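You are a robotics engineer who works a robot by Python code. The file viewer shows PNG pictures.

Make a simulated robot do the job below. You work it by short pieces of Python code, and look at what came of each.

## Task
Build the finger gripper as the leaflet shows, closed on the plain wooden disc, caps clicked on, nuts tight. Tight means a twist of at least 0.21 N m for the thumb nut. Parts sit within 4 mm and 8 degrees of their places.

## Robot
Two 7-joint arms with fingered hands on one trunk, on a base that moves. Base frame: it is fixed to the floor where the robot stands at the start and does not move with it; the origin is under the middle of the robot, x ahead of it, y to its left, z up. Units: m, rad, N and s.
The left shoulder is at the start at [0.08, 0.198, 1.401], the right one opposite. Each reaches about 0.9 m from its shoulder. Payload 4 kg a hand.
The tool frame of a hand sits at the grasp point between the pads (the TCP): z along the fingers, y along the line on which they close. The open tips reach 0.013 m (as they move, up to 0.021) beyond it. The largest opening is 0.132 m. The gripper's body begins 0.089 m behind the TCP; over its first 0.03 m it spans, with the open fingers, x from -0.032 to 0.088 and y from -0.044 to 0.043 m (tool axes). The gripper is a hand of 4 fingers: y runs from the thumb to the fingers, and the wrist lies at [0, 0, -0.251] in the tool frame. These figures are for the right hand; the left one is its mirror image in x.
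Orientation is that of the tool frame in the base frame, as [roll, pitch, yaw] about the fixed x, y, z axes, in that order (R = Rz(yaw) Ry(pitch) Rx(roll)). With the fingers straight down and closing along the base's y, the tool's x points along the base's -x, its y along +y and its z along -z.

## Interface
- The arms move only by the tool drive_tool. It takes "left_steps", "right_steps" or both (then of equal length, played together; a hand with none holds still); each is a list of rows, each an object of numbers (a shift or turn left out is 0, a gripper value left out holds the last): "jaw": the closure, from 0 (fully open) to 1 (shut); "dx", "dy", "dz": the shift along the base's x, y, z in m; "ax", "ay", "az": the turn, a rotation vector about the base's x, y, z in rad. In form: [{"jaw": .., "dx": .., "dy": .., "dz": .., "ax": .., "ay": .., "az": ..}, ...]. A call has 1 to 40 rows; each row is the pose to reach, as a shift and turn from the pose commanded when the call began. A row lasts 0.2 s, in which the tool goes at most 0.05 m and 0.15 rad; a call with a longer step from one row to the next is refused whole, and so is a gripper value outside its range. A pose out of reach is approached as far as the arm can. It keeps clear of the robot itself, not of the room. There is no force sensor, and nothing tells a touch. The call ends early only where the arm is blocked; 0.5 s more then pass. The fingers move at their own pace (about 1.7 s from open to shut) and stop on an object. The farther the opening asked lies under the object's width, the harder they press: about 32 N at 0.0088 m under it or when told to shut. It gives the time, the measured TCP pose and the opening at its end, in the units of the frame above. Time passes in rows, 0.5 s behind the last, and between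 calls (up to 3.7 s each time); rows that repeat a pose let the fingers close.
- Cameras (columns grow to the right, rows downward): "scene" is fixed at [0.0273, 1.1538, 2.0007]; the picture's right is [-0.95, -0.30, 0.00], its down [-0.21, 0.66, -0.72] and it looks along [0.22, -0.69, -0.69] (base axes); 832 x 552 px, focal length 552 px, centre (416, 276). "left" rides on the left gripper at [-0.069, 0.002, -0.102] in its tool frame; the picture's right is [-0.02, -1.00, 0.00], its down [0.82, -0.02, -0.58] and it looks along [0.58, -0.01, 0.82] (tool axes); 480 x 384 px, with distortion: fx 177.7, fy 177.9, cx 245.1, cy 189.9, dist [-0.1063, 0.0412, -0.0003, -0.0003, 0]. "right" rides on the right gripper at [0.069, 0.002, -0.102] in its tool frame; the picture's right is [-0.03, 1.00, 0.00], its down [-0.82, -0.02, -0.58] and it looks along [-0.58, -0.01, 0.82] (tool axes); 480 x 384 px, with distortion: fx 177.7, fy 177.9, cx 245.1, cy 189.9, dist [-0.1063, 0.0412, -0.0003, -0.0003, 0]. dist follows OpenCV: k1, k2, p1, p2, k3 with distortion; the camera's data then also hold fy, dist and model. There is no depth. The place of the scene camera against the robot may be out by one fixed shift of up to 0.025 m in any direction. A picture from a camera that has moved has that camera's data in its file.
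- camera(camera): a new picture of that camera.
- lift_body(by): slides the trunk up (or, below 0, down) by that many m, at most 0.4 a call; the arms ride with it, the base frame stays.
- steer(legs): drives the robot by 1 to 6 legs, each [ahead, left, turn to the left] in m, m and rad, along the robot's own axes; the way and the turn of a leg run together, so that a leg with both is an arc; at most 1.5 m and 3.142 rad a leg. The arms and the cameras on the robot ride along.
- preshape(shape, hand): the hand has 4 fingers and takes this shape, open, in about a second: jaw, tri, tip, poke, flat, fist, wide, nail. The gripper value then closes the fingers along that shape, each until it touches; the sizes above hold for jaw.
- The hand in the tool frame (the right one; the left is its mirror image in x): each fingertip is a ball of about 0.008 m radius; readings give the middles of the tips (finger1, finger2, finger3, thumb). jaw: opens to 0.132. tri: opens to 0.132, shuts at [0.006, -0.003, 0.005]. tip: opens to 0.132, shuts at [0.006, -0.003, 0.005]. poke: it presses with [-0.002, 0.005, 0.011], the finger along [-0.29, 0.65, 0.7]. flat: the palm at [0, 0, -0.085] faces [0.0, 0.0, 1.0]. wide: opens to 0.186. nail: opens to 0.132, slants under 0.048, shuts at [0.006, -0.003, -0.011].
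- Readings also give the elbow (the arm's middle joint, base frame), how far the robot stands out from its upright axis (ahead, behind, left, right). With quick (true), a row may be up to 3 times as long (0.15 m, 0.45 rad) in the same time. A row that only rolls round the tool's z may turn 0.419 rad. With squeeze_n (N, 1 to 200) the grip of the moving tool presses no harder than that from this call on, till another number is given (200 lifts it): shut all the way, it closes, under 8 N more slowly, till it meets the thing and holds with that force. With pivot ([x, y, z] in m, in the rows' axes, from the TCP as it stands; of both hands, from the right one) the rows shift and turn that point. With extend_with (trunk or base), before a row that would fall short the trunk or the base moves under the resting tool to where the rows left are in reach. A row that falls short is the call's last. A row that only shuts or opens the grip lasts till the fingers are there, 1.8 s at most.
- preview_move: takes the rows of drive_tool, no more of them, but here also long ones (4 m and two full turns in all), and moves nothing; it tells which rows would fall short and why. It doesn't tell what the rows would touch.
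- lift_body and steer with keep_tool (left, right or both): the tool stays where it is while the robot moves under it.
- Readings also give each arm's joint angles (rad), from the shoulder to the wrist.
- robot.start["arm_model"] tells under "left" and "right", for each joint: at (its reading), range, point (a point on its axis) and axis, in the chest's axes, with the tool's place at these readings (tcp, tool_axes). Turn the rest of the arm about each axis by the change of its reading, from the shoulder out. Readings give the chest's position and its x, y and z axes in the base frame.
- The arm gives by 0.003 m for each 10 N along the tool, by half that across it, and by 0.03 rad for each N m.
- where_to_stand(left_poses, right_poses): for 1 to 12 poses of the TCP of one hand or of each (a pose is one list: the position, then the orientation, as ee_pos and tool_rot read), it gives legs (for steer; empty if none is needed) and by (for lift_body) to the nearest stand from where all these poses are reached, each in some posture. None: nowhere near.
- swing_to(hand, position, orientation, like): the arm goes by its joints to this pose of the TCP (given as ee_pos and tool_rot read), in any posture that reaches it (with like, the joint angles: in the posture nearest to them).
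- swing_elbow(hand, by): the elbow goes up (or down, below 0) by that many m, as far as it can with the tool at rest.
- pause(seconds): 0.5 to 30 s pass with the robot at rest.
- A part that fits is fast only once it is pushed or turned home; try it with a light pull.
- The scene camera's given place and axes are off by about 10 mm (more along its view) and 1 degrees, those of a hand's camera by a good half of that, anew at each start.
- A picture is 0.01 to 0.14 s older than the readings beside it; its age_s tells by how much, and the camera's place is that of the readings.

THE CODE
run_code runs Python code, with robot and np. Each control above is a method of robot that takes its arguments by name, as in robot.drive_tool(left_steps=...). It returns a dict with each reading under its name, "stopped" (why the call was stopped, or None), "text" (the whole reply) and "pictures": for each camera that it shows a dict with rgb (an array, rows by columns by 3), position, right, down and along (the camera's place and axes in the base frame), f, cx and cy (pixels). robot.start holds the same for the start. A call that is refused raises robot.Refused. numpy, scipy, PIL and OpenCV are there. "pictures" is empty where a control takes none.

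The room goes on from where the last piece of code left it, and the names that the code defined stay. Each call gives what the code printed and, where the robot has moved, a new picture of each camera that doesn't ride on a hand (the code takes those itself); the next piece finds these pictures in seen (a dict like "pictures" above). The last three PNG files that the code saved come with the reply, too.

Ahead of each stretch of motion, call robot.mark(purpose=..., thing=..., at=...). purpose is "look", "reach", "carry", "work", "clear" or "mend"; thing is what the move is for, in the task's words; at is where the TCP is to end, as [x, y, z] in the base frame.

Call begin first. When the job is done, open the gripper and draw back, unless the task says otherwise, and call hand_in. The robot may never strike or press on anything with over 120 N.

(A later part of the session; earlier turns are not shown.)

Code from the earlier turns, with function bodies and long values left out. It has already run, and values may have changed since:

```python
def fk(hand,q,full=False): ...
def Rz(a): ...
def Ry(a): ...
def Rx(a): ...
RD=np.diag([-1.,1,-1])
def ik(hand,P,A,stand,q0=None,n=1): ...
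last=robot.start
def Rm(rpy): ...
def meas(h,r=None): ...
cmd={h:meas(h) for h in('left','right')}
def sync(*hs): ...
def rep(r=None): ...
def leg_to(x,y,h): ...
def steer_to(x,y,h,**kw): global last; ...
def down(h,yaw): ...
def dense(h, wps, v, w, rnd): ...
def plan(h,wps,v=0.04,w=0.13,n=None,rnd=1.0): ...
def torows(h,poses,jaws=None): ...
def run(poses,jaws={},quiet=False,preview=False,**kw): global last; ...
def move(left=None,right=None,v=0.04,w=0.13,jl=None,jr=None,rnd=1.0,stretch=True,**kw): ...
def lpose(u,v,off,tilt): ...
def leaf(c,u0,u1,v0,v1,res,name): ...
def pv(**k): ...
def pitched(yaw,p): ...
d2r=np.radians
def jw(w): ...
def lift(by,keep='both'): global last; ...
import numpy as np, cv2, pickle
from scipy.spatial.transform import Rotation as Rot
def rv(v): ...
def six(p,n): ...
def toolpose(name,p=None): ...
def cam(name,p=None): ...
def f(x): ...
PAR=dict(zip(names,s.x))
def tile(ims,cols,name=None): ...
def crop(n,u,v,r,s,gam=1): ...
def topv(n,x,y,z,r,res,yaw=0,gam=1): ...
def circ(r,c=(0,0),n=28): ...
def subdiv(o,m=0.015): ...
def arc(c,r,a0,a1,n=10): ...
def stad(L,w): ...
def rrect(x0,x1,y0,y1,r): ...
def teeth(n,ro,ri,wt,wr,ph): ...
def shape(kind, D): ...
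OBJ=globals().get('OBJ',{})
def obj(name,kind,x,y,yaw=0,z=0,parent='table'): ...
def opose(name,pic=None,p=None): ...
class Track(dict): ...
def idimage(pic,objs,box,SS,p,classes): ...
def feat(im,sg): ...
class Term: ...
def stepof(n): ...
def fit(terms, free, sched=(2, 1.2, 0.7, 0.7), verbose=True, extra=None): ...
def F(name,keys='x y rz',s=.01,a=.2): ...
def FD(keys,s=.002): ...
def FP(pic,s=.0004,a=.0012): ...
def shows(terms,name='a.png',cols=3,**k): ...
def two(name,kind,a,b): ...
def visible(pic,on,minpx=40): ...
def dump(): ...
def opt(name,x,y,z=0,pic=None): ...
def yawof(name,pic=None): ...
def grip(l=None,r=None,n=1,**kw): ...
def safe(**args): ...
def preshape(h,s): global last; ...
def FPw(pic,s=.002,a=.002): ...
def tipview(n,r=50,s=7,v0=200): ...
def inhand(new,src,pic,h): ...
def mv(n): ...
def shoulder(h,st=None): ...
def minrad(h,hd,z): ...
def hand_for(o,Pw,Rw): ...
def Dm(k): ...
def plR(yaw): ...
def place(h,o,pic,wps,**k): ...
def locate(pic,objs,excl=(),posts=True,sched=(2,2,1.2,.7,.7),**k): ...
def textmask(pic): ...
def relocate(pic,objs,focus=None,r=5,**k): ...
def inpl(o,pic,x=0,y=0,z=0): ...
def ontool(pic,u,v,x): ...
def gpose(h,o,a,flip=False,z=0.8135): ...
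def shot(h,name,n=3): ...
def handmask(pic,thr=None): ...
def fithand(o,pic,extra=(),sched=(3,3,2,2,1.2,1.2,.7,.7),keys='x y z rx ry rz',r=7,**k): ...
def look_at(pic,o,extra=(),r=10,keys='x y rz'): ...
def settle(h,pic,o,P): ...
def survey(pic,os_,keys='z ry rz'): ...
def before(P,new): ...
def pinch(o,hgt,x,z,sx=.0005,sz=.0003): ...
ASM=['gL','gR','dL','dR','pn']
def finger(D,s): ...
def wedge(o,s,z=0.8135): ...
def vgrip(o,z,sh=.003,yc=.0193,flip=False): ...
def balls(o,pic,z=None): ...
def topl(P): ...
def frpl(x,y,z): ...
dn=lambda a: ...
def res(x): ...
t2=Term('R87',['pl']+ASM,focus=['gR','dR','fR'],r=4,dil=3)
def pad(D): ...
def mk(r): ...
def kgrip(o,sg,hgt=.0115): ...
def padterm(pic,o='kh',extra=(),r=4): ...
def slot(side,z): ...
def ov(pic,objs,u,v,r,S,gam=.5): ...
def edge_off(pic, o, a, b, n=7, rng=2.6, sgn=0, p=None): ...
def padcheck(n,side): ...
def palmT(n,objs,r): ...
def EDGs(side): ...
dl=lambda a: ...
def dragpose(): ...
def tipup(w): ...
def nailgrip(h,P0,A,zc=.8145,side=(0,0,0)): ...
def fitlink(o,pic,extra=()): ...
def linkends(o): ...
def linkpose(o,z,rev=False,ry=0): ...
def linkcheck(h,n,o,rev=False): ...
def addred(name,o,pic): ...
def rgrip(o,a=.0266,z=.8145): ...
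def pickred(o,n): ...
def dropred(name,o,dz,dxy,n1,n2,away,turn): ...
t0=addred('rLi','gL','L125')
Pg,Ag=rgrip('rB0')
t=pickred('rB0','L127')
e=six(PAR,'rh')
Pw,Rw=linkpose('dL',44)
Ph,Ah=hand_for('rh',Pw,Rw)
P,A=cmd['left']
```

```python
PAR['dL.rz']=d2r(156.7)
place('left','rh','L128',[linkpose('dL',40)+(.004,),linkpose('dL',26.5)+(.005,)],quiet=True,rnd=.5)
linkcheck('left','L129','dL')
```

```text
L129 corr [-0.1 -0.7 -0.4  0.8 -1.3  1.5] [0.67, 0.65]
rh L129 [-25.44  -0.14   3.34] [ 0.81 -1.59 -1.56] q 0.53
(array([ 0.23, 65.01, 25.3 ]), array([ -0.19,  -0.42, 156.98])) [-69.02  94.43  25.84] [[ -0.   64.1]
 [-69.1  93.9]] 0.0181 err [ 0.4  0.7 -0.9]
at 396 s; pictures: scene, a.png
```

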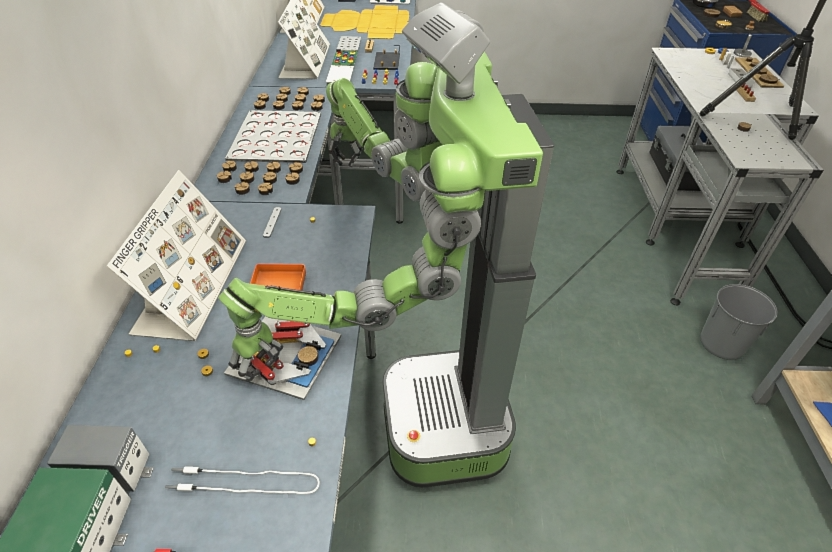

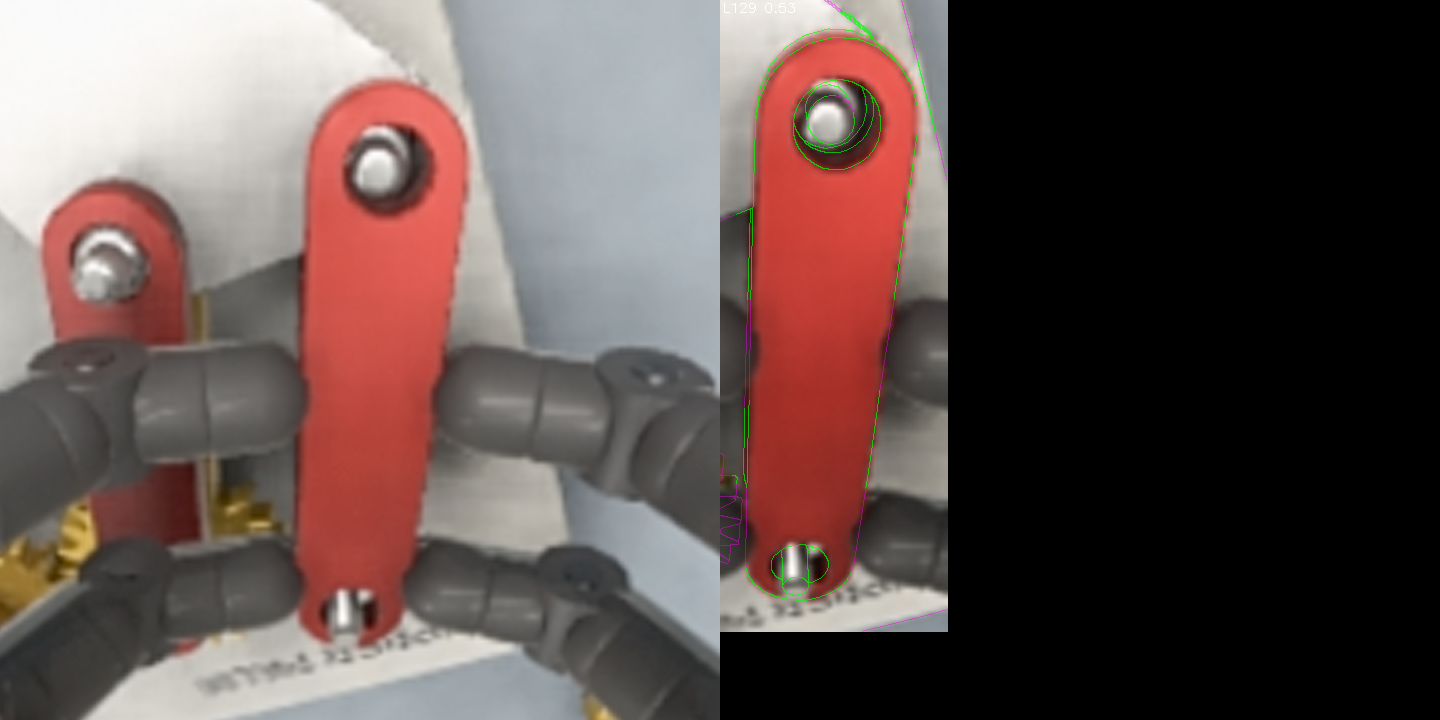

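```python
place('left','rh','L129',[linkpose('dL',25)+(.002,),linkpose('dL',22.3)+(.002,)],quiet=True,rnd=.4)
P,A=cmd['left'];print(np.round((last['left_ee_pos']-P)*1e3,1))
robot.mark(purpose='clear',thing='red link',at=[float(x) for x in P+[-.02,0.01,.06]])
grip(l=jw(.027),n=2,quiet=True)
safe(left=[(P+[0,0,.028],A,.02),(P+[-.02,.01,.06],Rz(d2r(15))@A,.03)],quiet=True,rnd=.7)
shot('left','L130');t0=addred('rLo','dL','L130');dump()
tile([crop('L130',230,140,130,3,.8),t0.show(S=4)],2,'a.png')
```

```text
[ 0.  -0.2  2.6]
L130 corr [ 0.6  0.9 -1.   0.   1.6 -0.8] [0.74, 0.73]
rLo.z=16.25(0.23|0.07) rLo.ry=-0.87(0.59|-0.32) rLo.rz=156.72(0.20|0.04) rLo.x=-0.05(0.20|-0.09) rLo.y=64.25(0.19|0.02)
q [('L130', 0.74)]
at 400 s; pictures: scene, a.png
```

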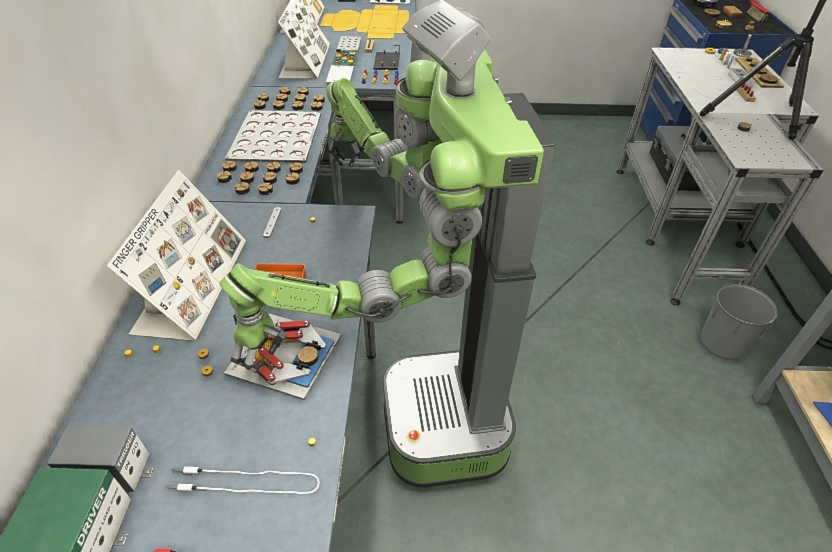

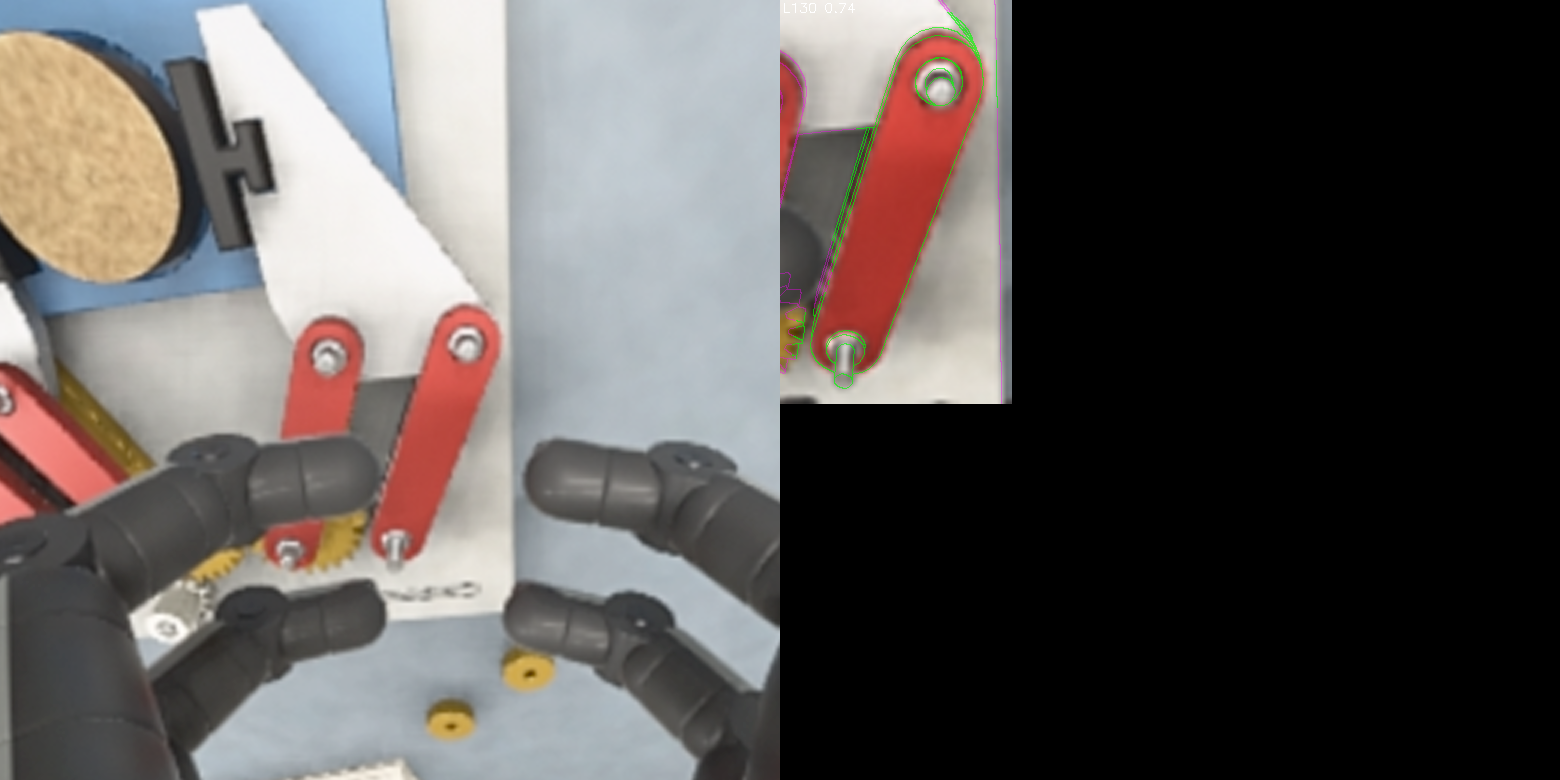

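```python
print(OBJ['br0'],six(PAR,'br0'),[(k,np.round(six(PAR,k)[:2],4)) for k in OBJ if k[:3] in('cap','nut')])
def bgrip(z=.8145):
    P=opt('br0',0,0);P[2]=z;return P,down('right',yawof('br0')+np.pi)
def cgrip(h,o,psi,z):
    A=down(h,d2r(psi));P=opt(o,0,0)-(A@RD)@np.array([.018 if h=='left' else -.018,0,0]);P[2]=z;return P,A
Pg,Ag=bgrip();Pc,Ac=cgrip('left','cap3',-91.4,.86)
robot.mark(purpose='reach',thing='bridge',at=[float(x) for x in Pg])
preshape('right','nail')
P,A=cmd['right']
WR=[([.85,-.30,.925],dn(-10)),([.91,-.19,.905],dn(65)),(Pg+[0,-.004,.065],Ag),(Pg+[0,0,.04],Ag,.025)]
WL=[([.55,.55,.90],dl(-135)),(Pc+[0,0,.02],Ac),(Pc,Ac,.02)]
safe(right=WR,left=WL,v=.048,w=.148,rnd=1.0,jr=jw(.034),jl=jw(.027),stretch=False)
shot('right','R131');shot('left','L131');t=look_at('R131','br0',r=8);t2=look_at('L131','cap3',keys='x y')
tile([crop('R131',240,192,190,2,1),t.show(S=3)],2,'a.png');tile([crop('L131',250,160,100,4,.8),t2.show(S=10)],2,'b.png')
```

```text
('bridge', 'table') [ 0.948  -0.115   0.      0.      0.     -1.3336] [('cap1', array([1.0379, 0.5067])), ('cap2', array([0.9766, 0.4717])), ('cap3', array([0.4629, 0.5913])), ('cap4', array([ 0.8224, -0.1674])), ('nut1', array([0.8473, 0.4485])), ('nut2', array([0.8061, 0.4936]))]
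None 0.1218 [[0.0172, 0.072, 0.0064], [-0.0176, 0.0696, 0.0059], [-0.0178, -0.0709, 0.0063], [0.0187, -0.072, 0.0059]]
right hand would fall short: row 22, 23, 24 (row 22: joint 6, 7 at its end (1 is at the shoulder); short by 0.008 m and 1.798 rad; another posture of the arm reaches the last pose; with extend_with the robot looks for a place from which the rows are in reach)
Traceback (most recent call last):
  File "code175", line 12, in <module>
    safe(right=WR,left=WL,v=.048,w=.148,rnd=1.0,jr=jw(.034),jl=jw(.027),stretch=False)
    ~~~~^^^^^^^^^^^^^^^^^^^^^^^^^^^^^^^^^^^^^^^^^^^^^^^^^^^^^^^^^^^^^^^^^^^^^^^^^^^^^^
  File "code22", line 18, in safe
    if 'short' in t: print(t);raise RuntimeError('preview short')
                              ^^^^^^^^^^^^^^^^^^^^^^^^^^^^^^^^^^^
RuntimeError: preview short
at 401 s; pictures: scene
```

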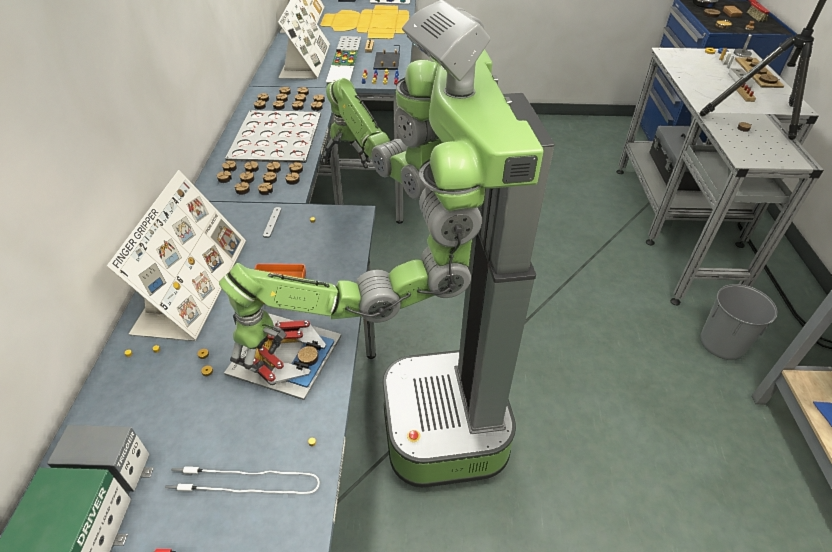

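```python
_torows=torows
def torows(h,poses,jaws=None):
    rows=_torows(h,poses,jaws);prev=np.zeros(3)
    for r in rows:
        v=np.array([r.get('ax',0),r.get('ay',0),r.get('az',0)]);n=np.linalg.norm(v)
        if n>1e-6:
            cands=[v*(n+2*np.pi*k)/n for k in(-2,-1,0,1)];v=min(cands,key=lambda c:np.linalg.norm(c-prev))
        r['ax'],r['ay'],r['az']=[float(x) for x in v];prev=v
    return rows
safe(right=WR,left=WL,v=.048,w=.148,rnd=1.0,jr=jw(.034),jl=jw(.027),stretch=False)
shot('right','R131');shot('left','L131');t=look_at('R131','br0',r=8);t2=look_at('L131','cap3',keys='x y')
tile([crop('R131',240,192,190,2,1),t.show(S=3)],2,'a.png');tile([crop('L131',250,160,100,4,.8),t2.show(S=10)],2,'b.png')
```

```text
t 407.1 stopped None base [0.2663, 0.0089, 0.456] chest z 1.2786
  left [0.4636 0.608  0.8619] rot [3.138, -0.004, 1.545] w 0.0274 err mm [ 0.2 -1.3  1.9] deg [ 0.22 -0.21 -0.08] q [0.62, -0.188, 1.255, 0.785, 0.866, -2.334, -0.236]
  right [ 0.9471 -0.1164  0.8562] rot [3.139, -0.003, -1.336] w 0.0338 err mm [-0.9 -1.4  1.7] deg [-0.2   0.1  -0.14] q [0.422, 0.243, 1.089, 0.349, 2.438, 2.07, -0.901]
br0 [ 948.2 -116. ] yaw -76.3 dz -0.7 q 0.91
cap3 [463.1 589.9] yaw 0.0 dz -0.0 q 0.92
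at 407 s; pictures: scene, a.png, b.png
```

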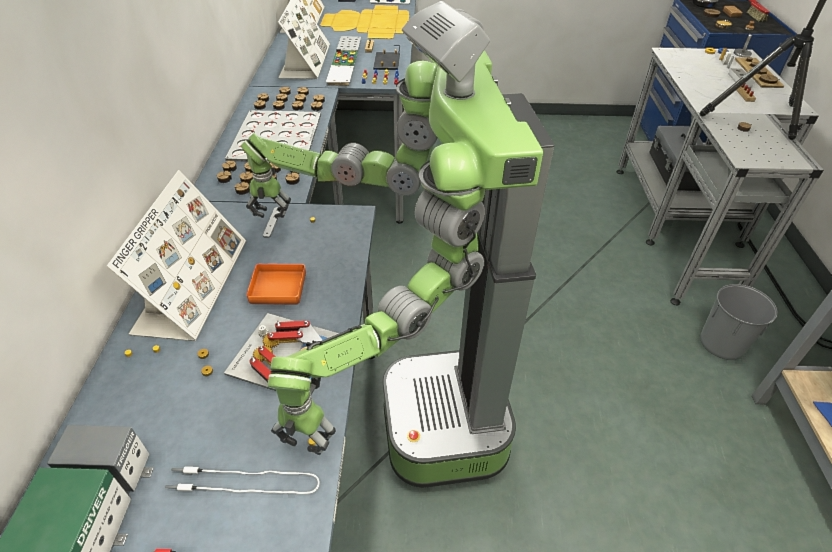

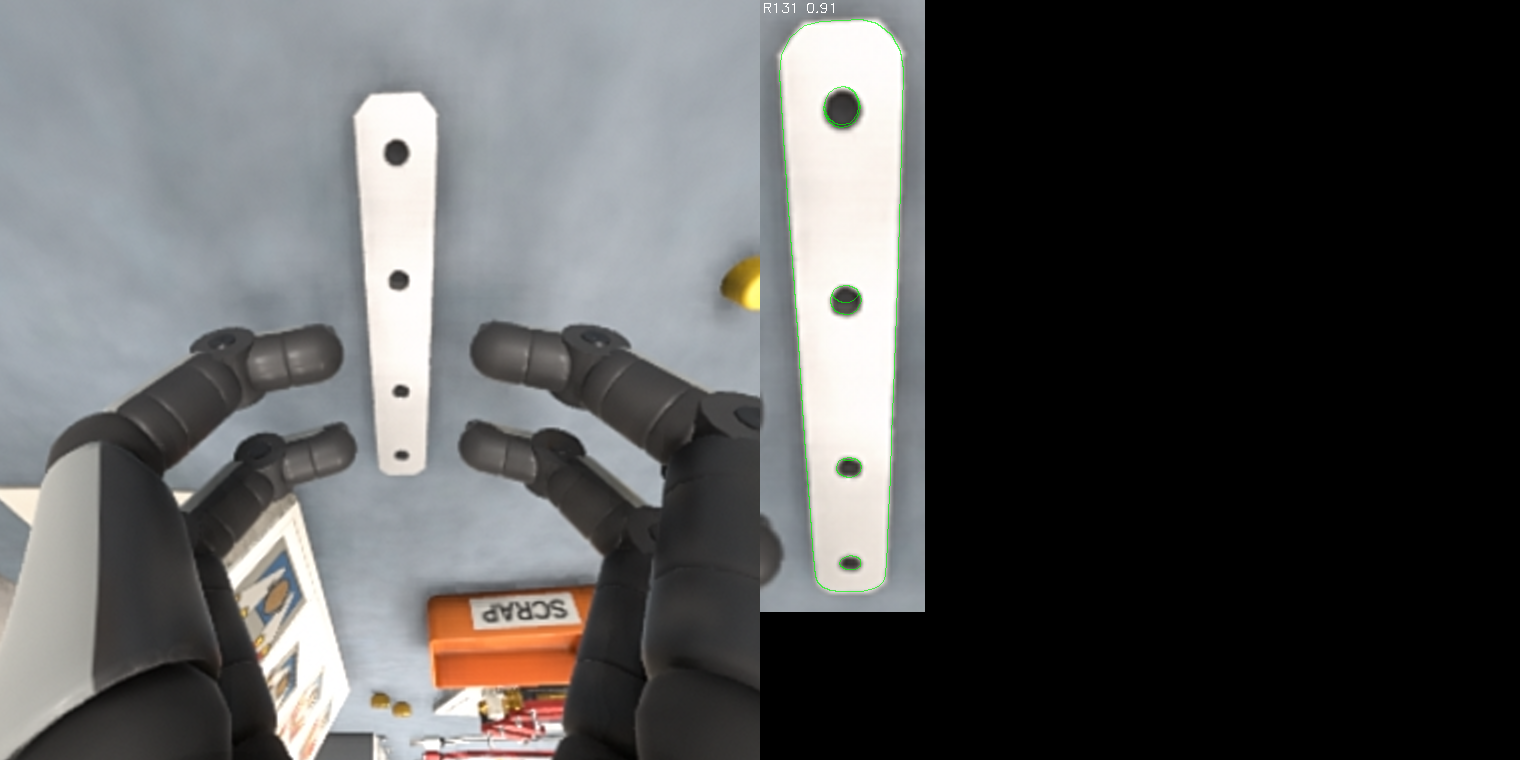

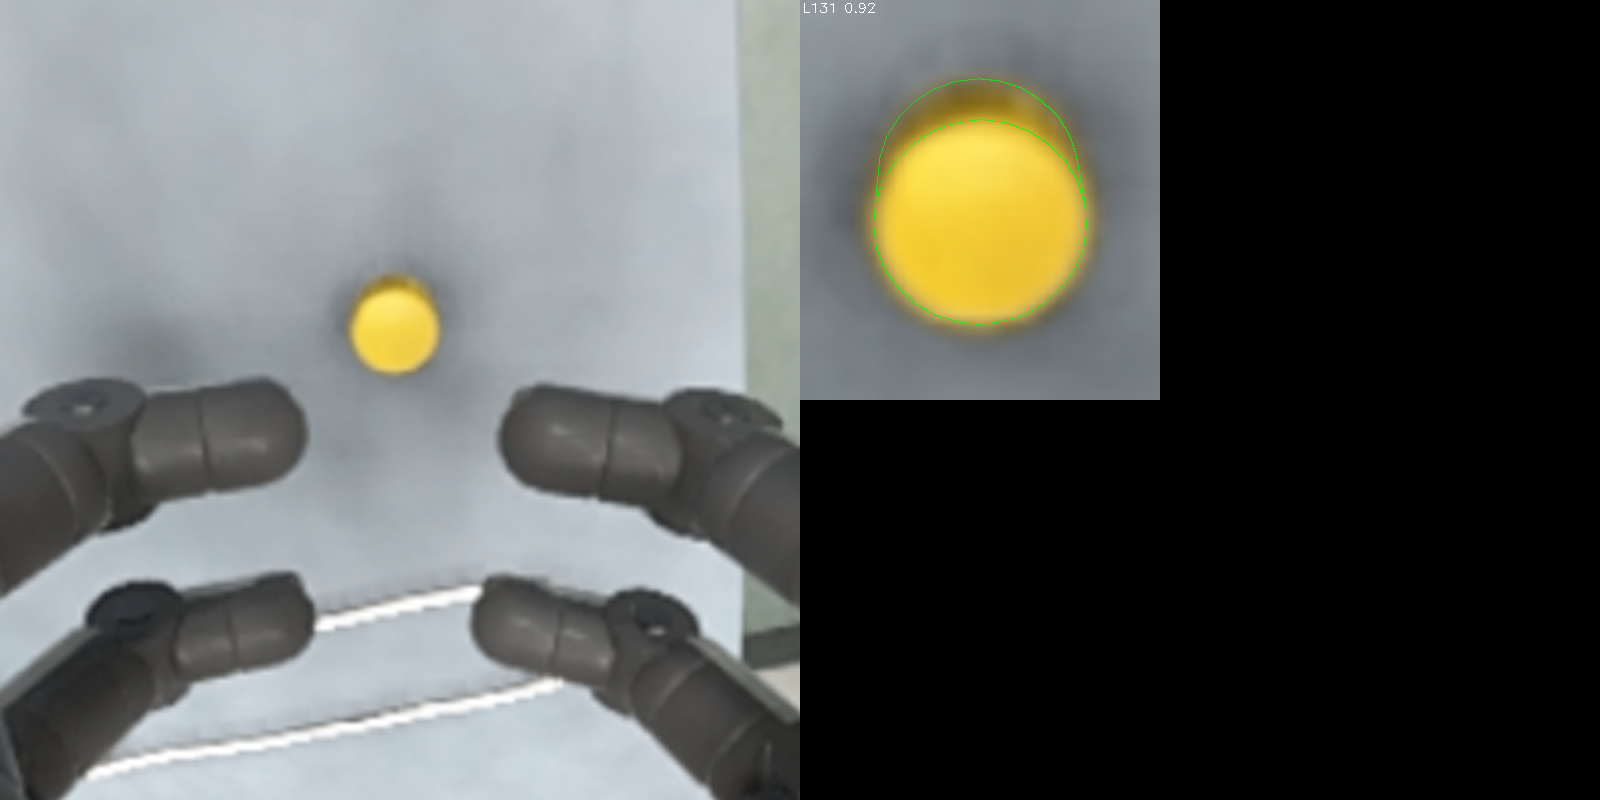

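```python
Pg,Ag=bgrip()
safe(right=[(Pg+[0,0,.02],Ag,.02),(Pg+[0,0,.005],Ag,.01)],rnd=.6,quiet=True)
nailgrip('right',Pg,Ag)
shot('right','R132');obj('bh','bridge',0,0,np.pi,.003,'right');t=fitlink('bh','R132')
tile([crop('R132',250,160,130,3,.8),t.show(S=3)],2,'a.png')
```

```text
closed 0.0217 [[0.0183, 0.0178, -0.0115], [-0.018, 0.0174, -0.0115], [-0.018, -0.0178, -0.0101], [0.0177, -0.0189, -0.0115]] [0.9475, -0.1174, 0.8158]
lifted 0.0214 [[0.0181, 0.0181, -0.0115], [-0.018, 0.0174, -0.0115], [-0.018, -0.0178, -0.0101], [0.0177, -0.0189, -0.0115]] [0.9489, -0.1168, 0.8307]
bh R132 [ 0.85 -0.07  3.95] [  0.74  -0.82 181.  ] q 0.83
at 411 s; pictures: scene, a.png
```

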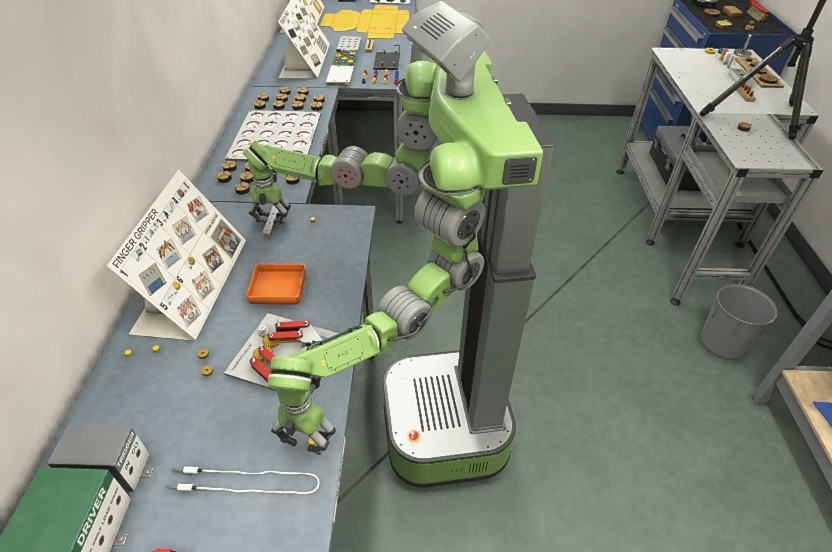

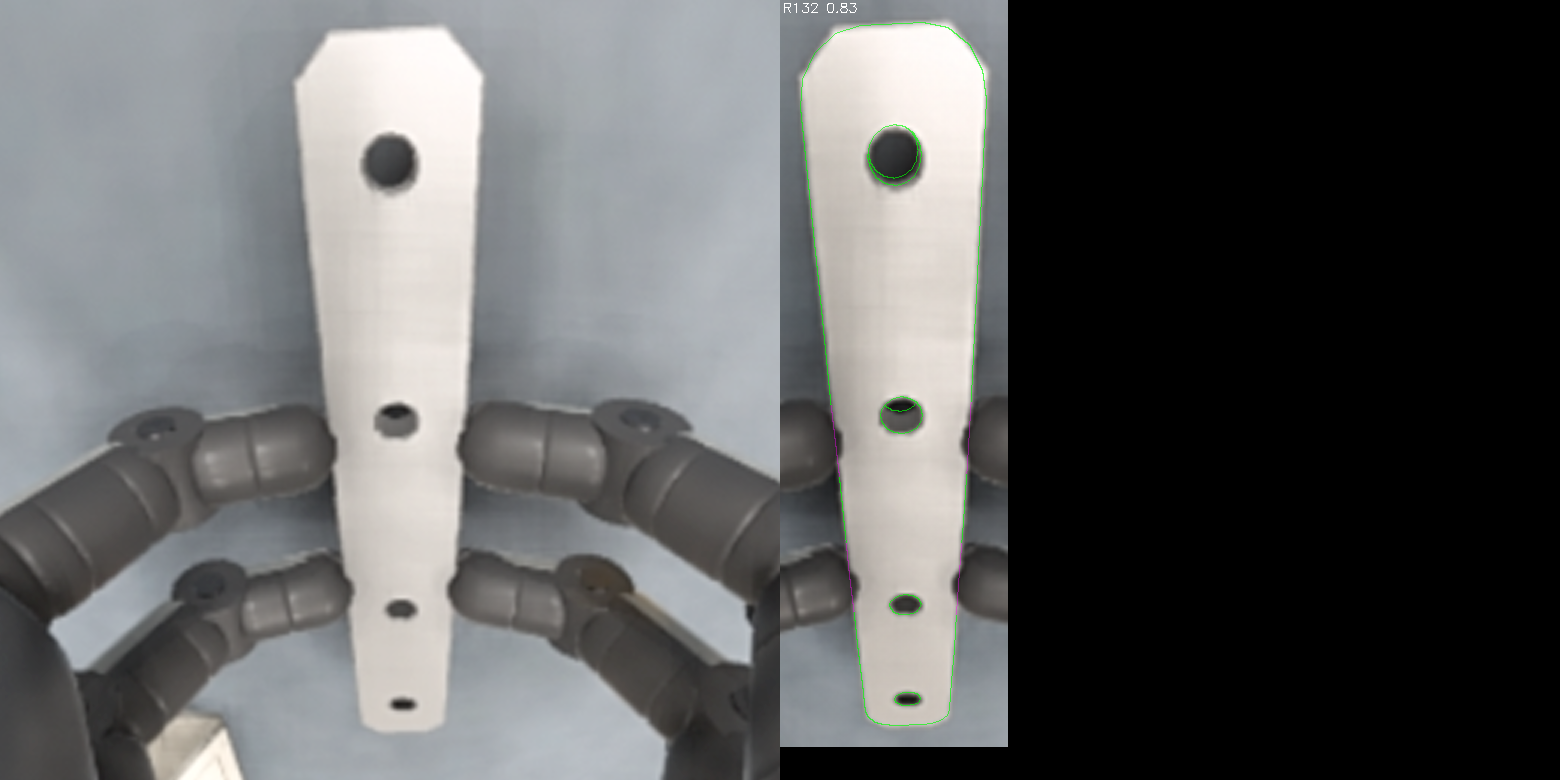

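```python
Rb=plR(d2r(-90));Ph,Ah=hand_for('bh',frpl(0,0,45),Rb);print(Ph,Rot.from_matrix(Ah@RD).as_euler('xyz',degrees=True))
robot.mark(purpose='carry',thing='bridge',at=[float(x) for x in Ph-[0,0,.02]])
P,A=cmd['right']
safe(right=[(P+[-.004,0,.025],A,.015),([.90,-.06,.885],dn(102),.03),([.79,.16,.892],dn(96)),(Ph+[.012,-.04,.02],Ah),(Ph+[0,0,.012],Ah,.025),(Ph,Ah,.01)],v=.042,w=.14,rnd=1.4)
def brcheck(n):
    shot('right',n);T=locate(n,ASM+['bh']);t=fitlink('bh',n,['pl']+ASM)
    print(inpl('bh',n),'near',inpl('bh',n,Dm('b'))[0],'far',inpl('bh',n,-Dm('b'))[0],last['right_width'],'err',np.round((toolpose(n)[0]-cmd['right'][0])*1e3,1))
    tile([crop(n,250,160,130,3,.8),t.show(S=3)],2,'a.png');tile([crop(n,250,86,22,14,1),ov(n,['pl:posts','bh'],250,86,22,14,1)],2,'b.png');return T
T=brcheck('R133')
```

```text
[0.6938 0.3774 0.872 ] [ 0.7496 -0.8094 87.5845]
t 416.1 stopped None base [0.2663, 0.0089, 0.456] chest z 1.2772
  left [0.4634 0.6097 0.8609] rot [3.138, -0.004, 1.545] w 0.0274 err mm [-0.2  1.7 -1. ] deg [0. 0. 0.] q [0.62, -0.187, 1.244, 0.801, 0.873, -2.347, -0.225]
  right [0.6948 0.3784 0.8718] rot [3.132, 0.012, -1.613] w 0.0214 err mm [ 1.   1.  -0.2] deg [-0.13 -0.19 -0.01] q [-0.627, 0.59, 0.665, 0.445, 2.447, 2.087, 0.414]
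R133 corr [ 0.   0.1 -1.4  0.3  1.5 -1.1] [0.67, 0.72]
bh R133 [ 1.16 -0.08  3.78] [  0.18   0.04 181.06] q 0.79
(array([ 1.02,  1.43, 43.24]), array([ -0.44,   0.75, -90.02])) near [  1.   -62.71  42.4 ] far [ 1.04 65.57 44.08] 0.0214 err [ 1.   1.1 -1.6]
at 416 s; pictures: scene, a.png, b.png
```

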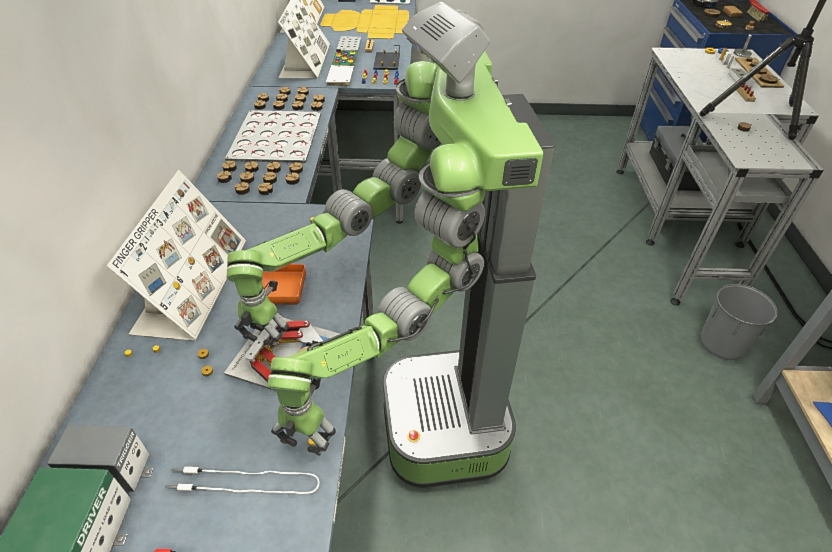

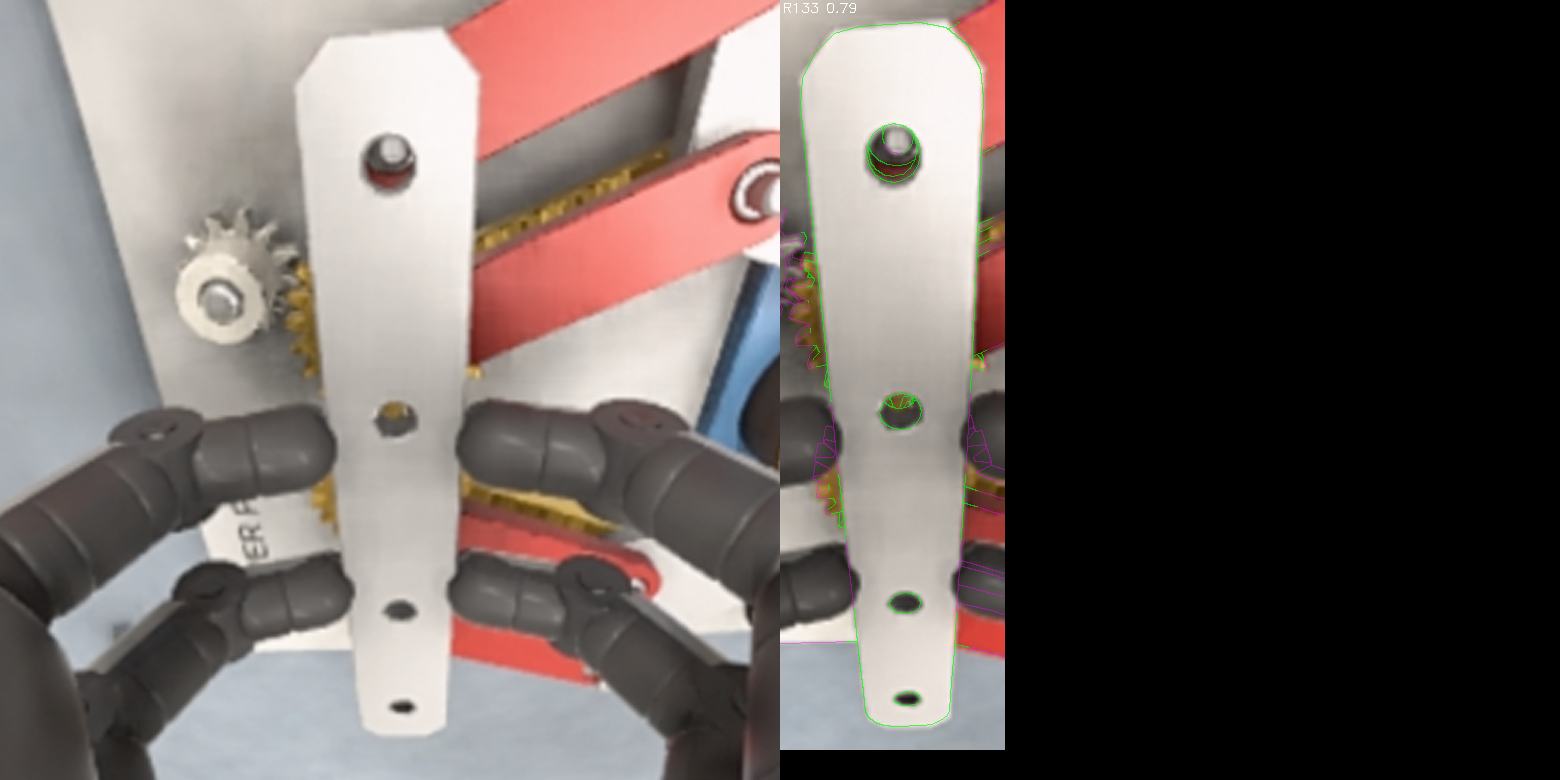

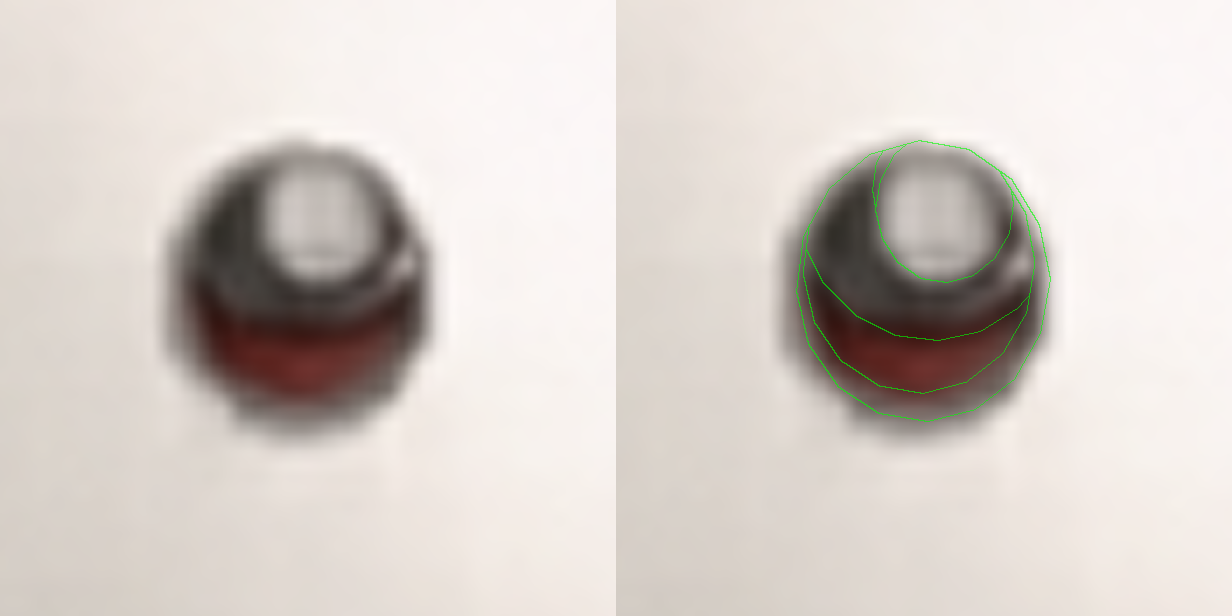

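```python
Rb=plR(d2r(-90))@Ry(d2r(.6))
place('right','bh','R133',[(frpl(0,-.2,41.5),Rb,.0015),(frpl(0,-.2,37.5),Rb,.002)],quiet=True,rnd=.5)
T=brcheck('R134')
```

```text
R134 corr [ 1.7 -0.2 -0.4  0.7 -1.8 -1.1] [0.68, 0.79]
bh R134 [ 1.24 -0.07  3.83] [  0.05  -0.16 181.07] q 0.82
(array([ 0.49, -0.96, 38.08]), array([ -0.09,   0.74, -90.01])) near [  0.49 -65.1   37.25] far [ 0.5  63.18 38.92] 0.0214 err [ 0.5 -0.8  0.5]
at 417 s; pictures: scene, a.png, b.png
```

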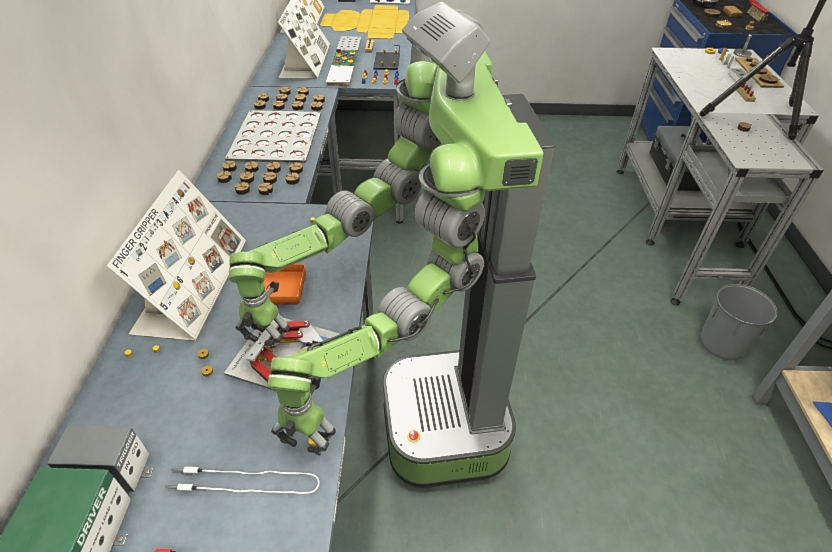

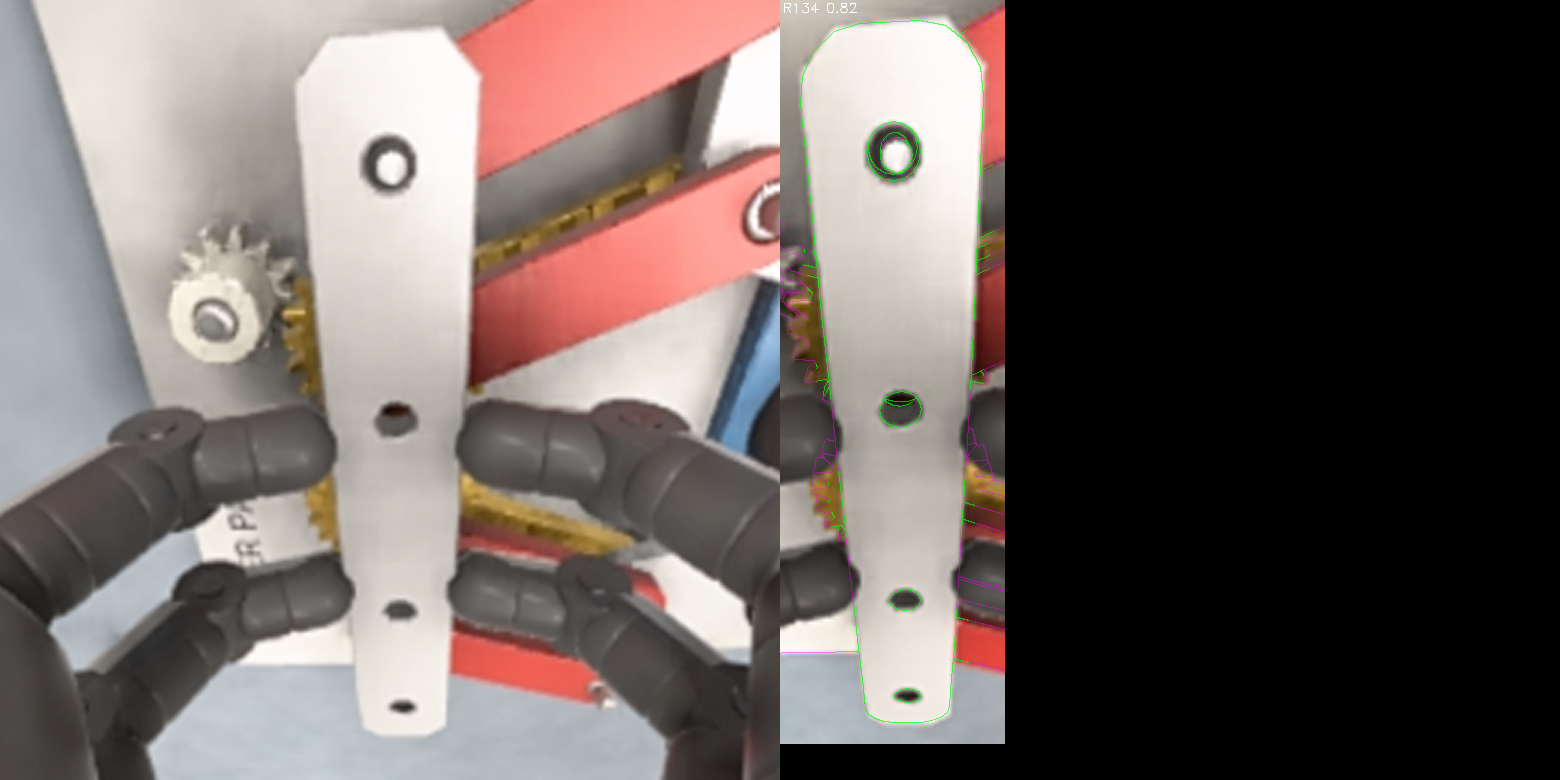

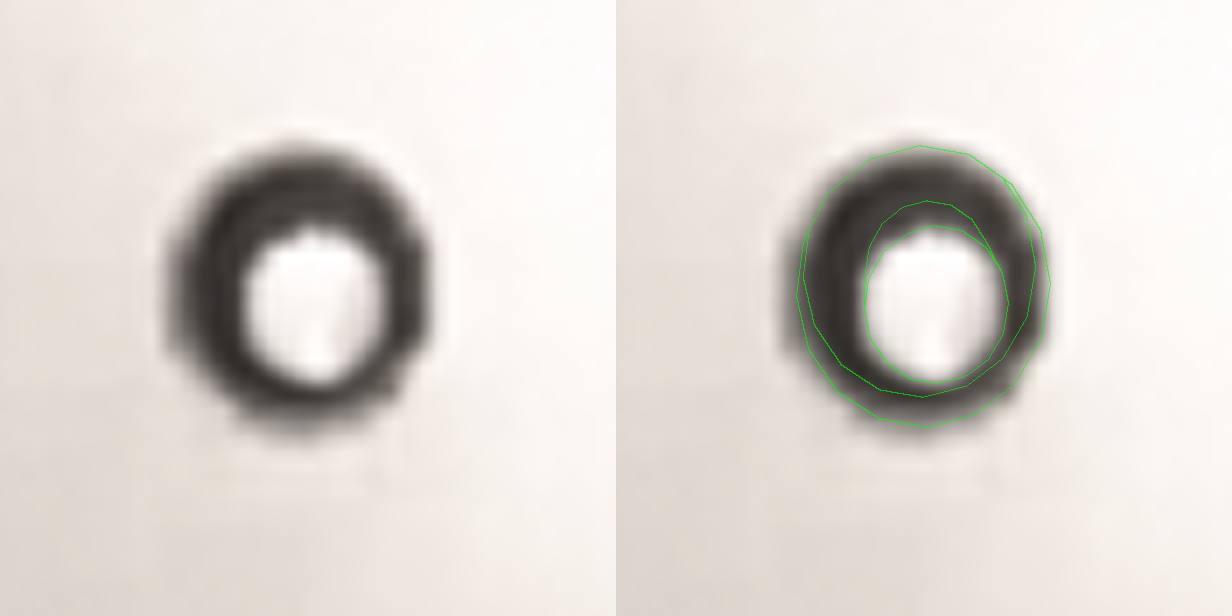

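```python
Rb=plR(d2r(-90))@Ry(d2r(.3))
place('right','bh','R134',[(frpl(0,-.1,37.6),Rb,.001),(frpl(0,-.1,32.5),Rb,.002)],quiet=True,rnd=.5)
T=brcheck('R135')
```

```text
R135 corr [ 1.   1.8 -1.4 -0.6  1.2 -2. ] [0.65, 0.74]
bh R135 [1.16 0.11 3.61] [ -0.29  -0.5  181.29] q 0.80
(array([-0.06, -0.48, 32.62]), array([ -0.32,  -0.19, -89.72])) near [  0.25 -64.62  32.83] far [-0.38 63.67 32.41] 0.0213 err [ 0.1 -0.3  0.3]
at 419 s; pictures: scene, a.png, b.png
```

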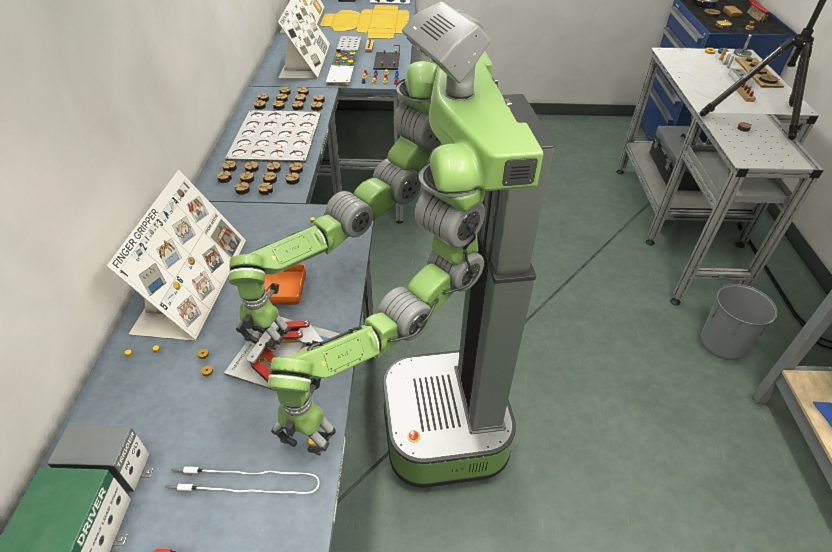

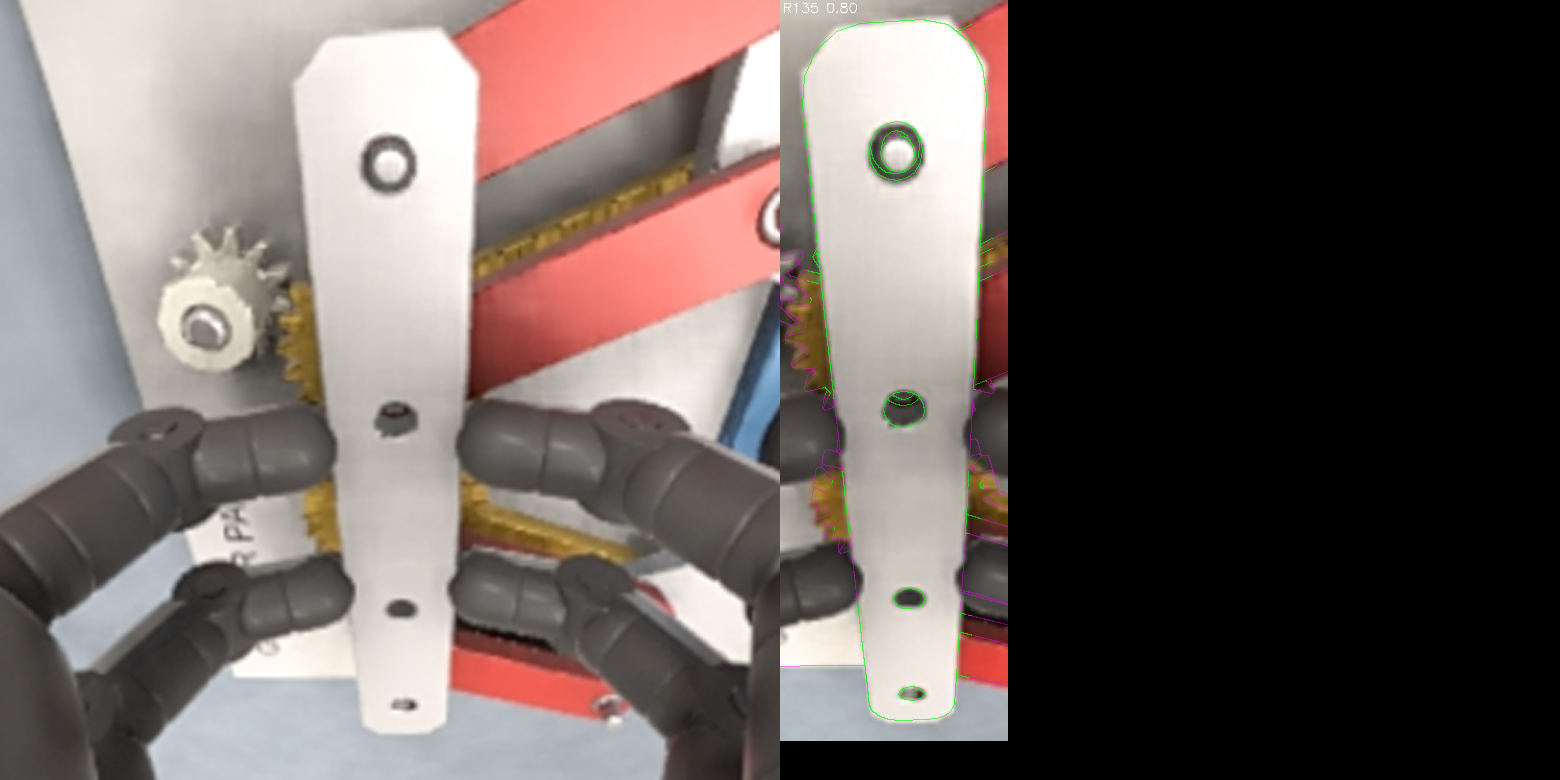

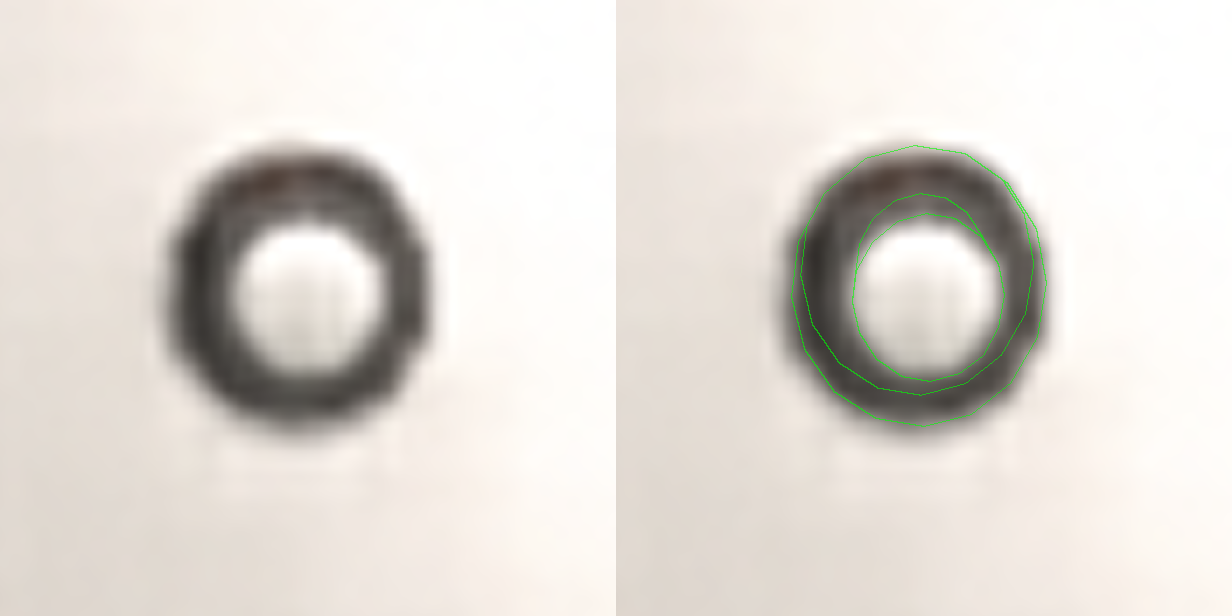

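```python
P,A=cmd['right']
safe(right=[(P+[0,.0003,-.007],A,.0025)],quiet=True,rnd=.4)
shot('right','R136');locate('R136',ASM+['bh']);fitlink('bh','R136',['pl']+ASM);print(inpl('bh','R136'))
robot.mark(purpose='clear',thing='bridge',at=[float(x) for x in P+[0.01,-.02,.05]])
grip(r=jw(.032),n=2,quiet=True)
P,A=cmd['right'];safe(right=[(P+[0,0,.025],A,.02),(P+[.012,-.025,.05],Rz(d2r(10))@A,.03)],quiet=True,rnd=.7)
shot('right','R137');obj('br','bridge',0,0,d2r(-90),.025,'pl');ASM.append('br');locate('R137',ASM)
t=Term('R137',['pl']+ASM,focus='br',r=4,dil=3);fit([t],{**F('br','z ry rz'),**F('br','x y',.0005)},sched=(1.5,1.2,.7,.7));dump()
tile([crop('R136',250,160,130,3,.8),crop('R137',250,160,130,3,.8)],2,'a.png')
```

```text
R136 corr [ 1.5  1.2 -0.6  0.7  0.8 -1.3] [0.61, 0.55]
bh R136 [ 0.91 -0.02  3.7 ] [  0.11  -0.13 181.13] q 0.72
(array([-0.11,  0.03, 26.26]), array([  0.1 ,   0.26, -89.84]))
R137 corr [ 1.2  0.1 -2.1 -0.5  0.1 -4.6] [0.74, 0.77]
br.z=25.74(0.30|0.05) br.ry=-0.31(0.28|0.03) br.rz=-89.88(0.11|-0.01) br.x=0.08(0.11|0.01) br.y=-0.12(0.17|-0.03)
q [('R137', 0.85)]
at 422 s; pictures: scene, a.png
```

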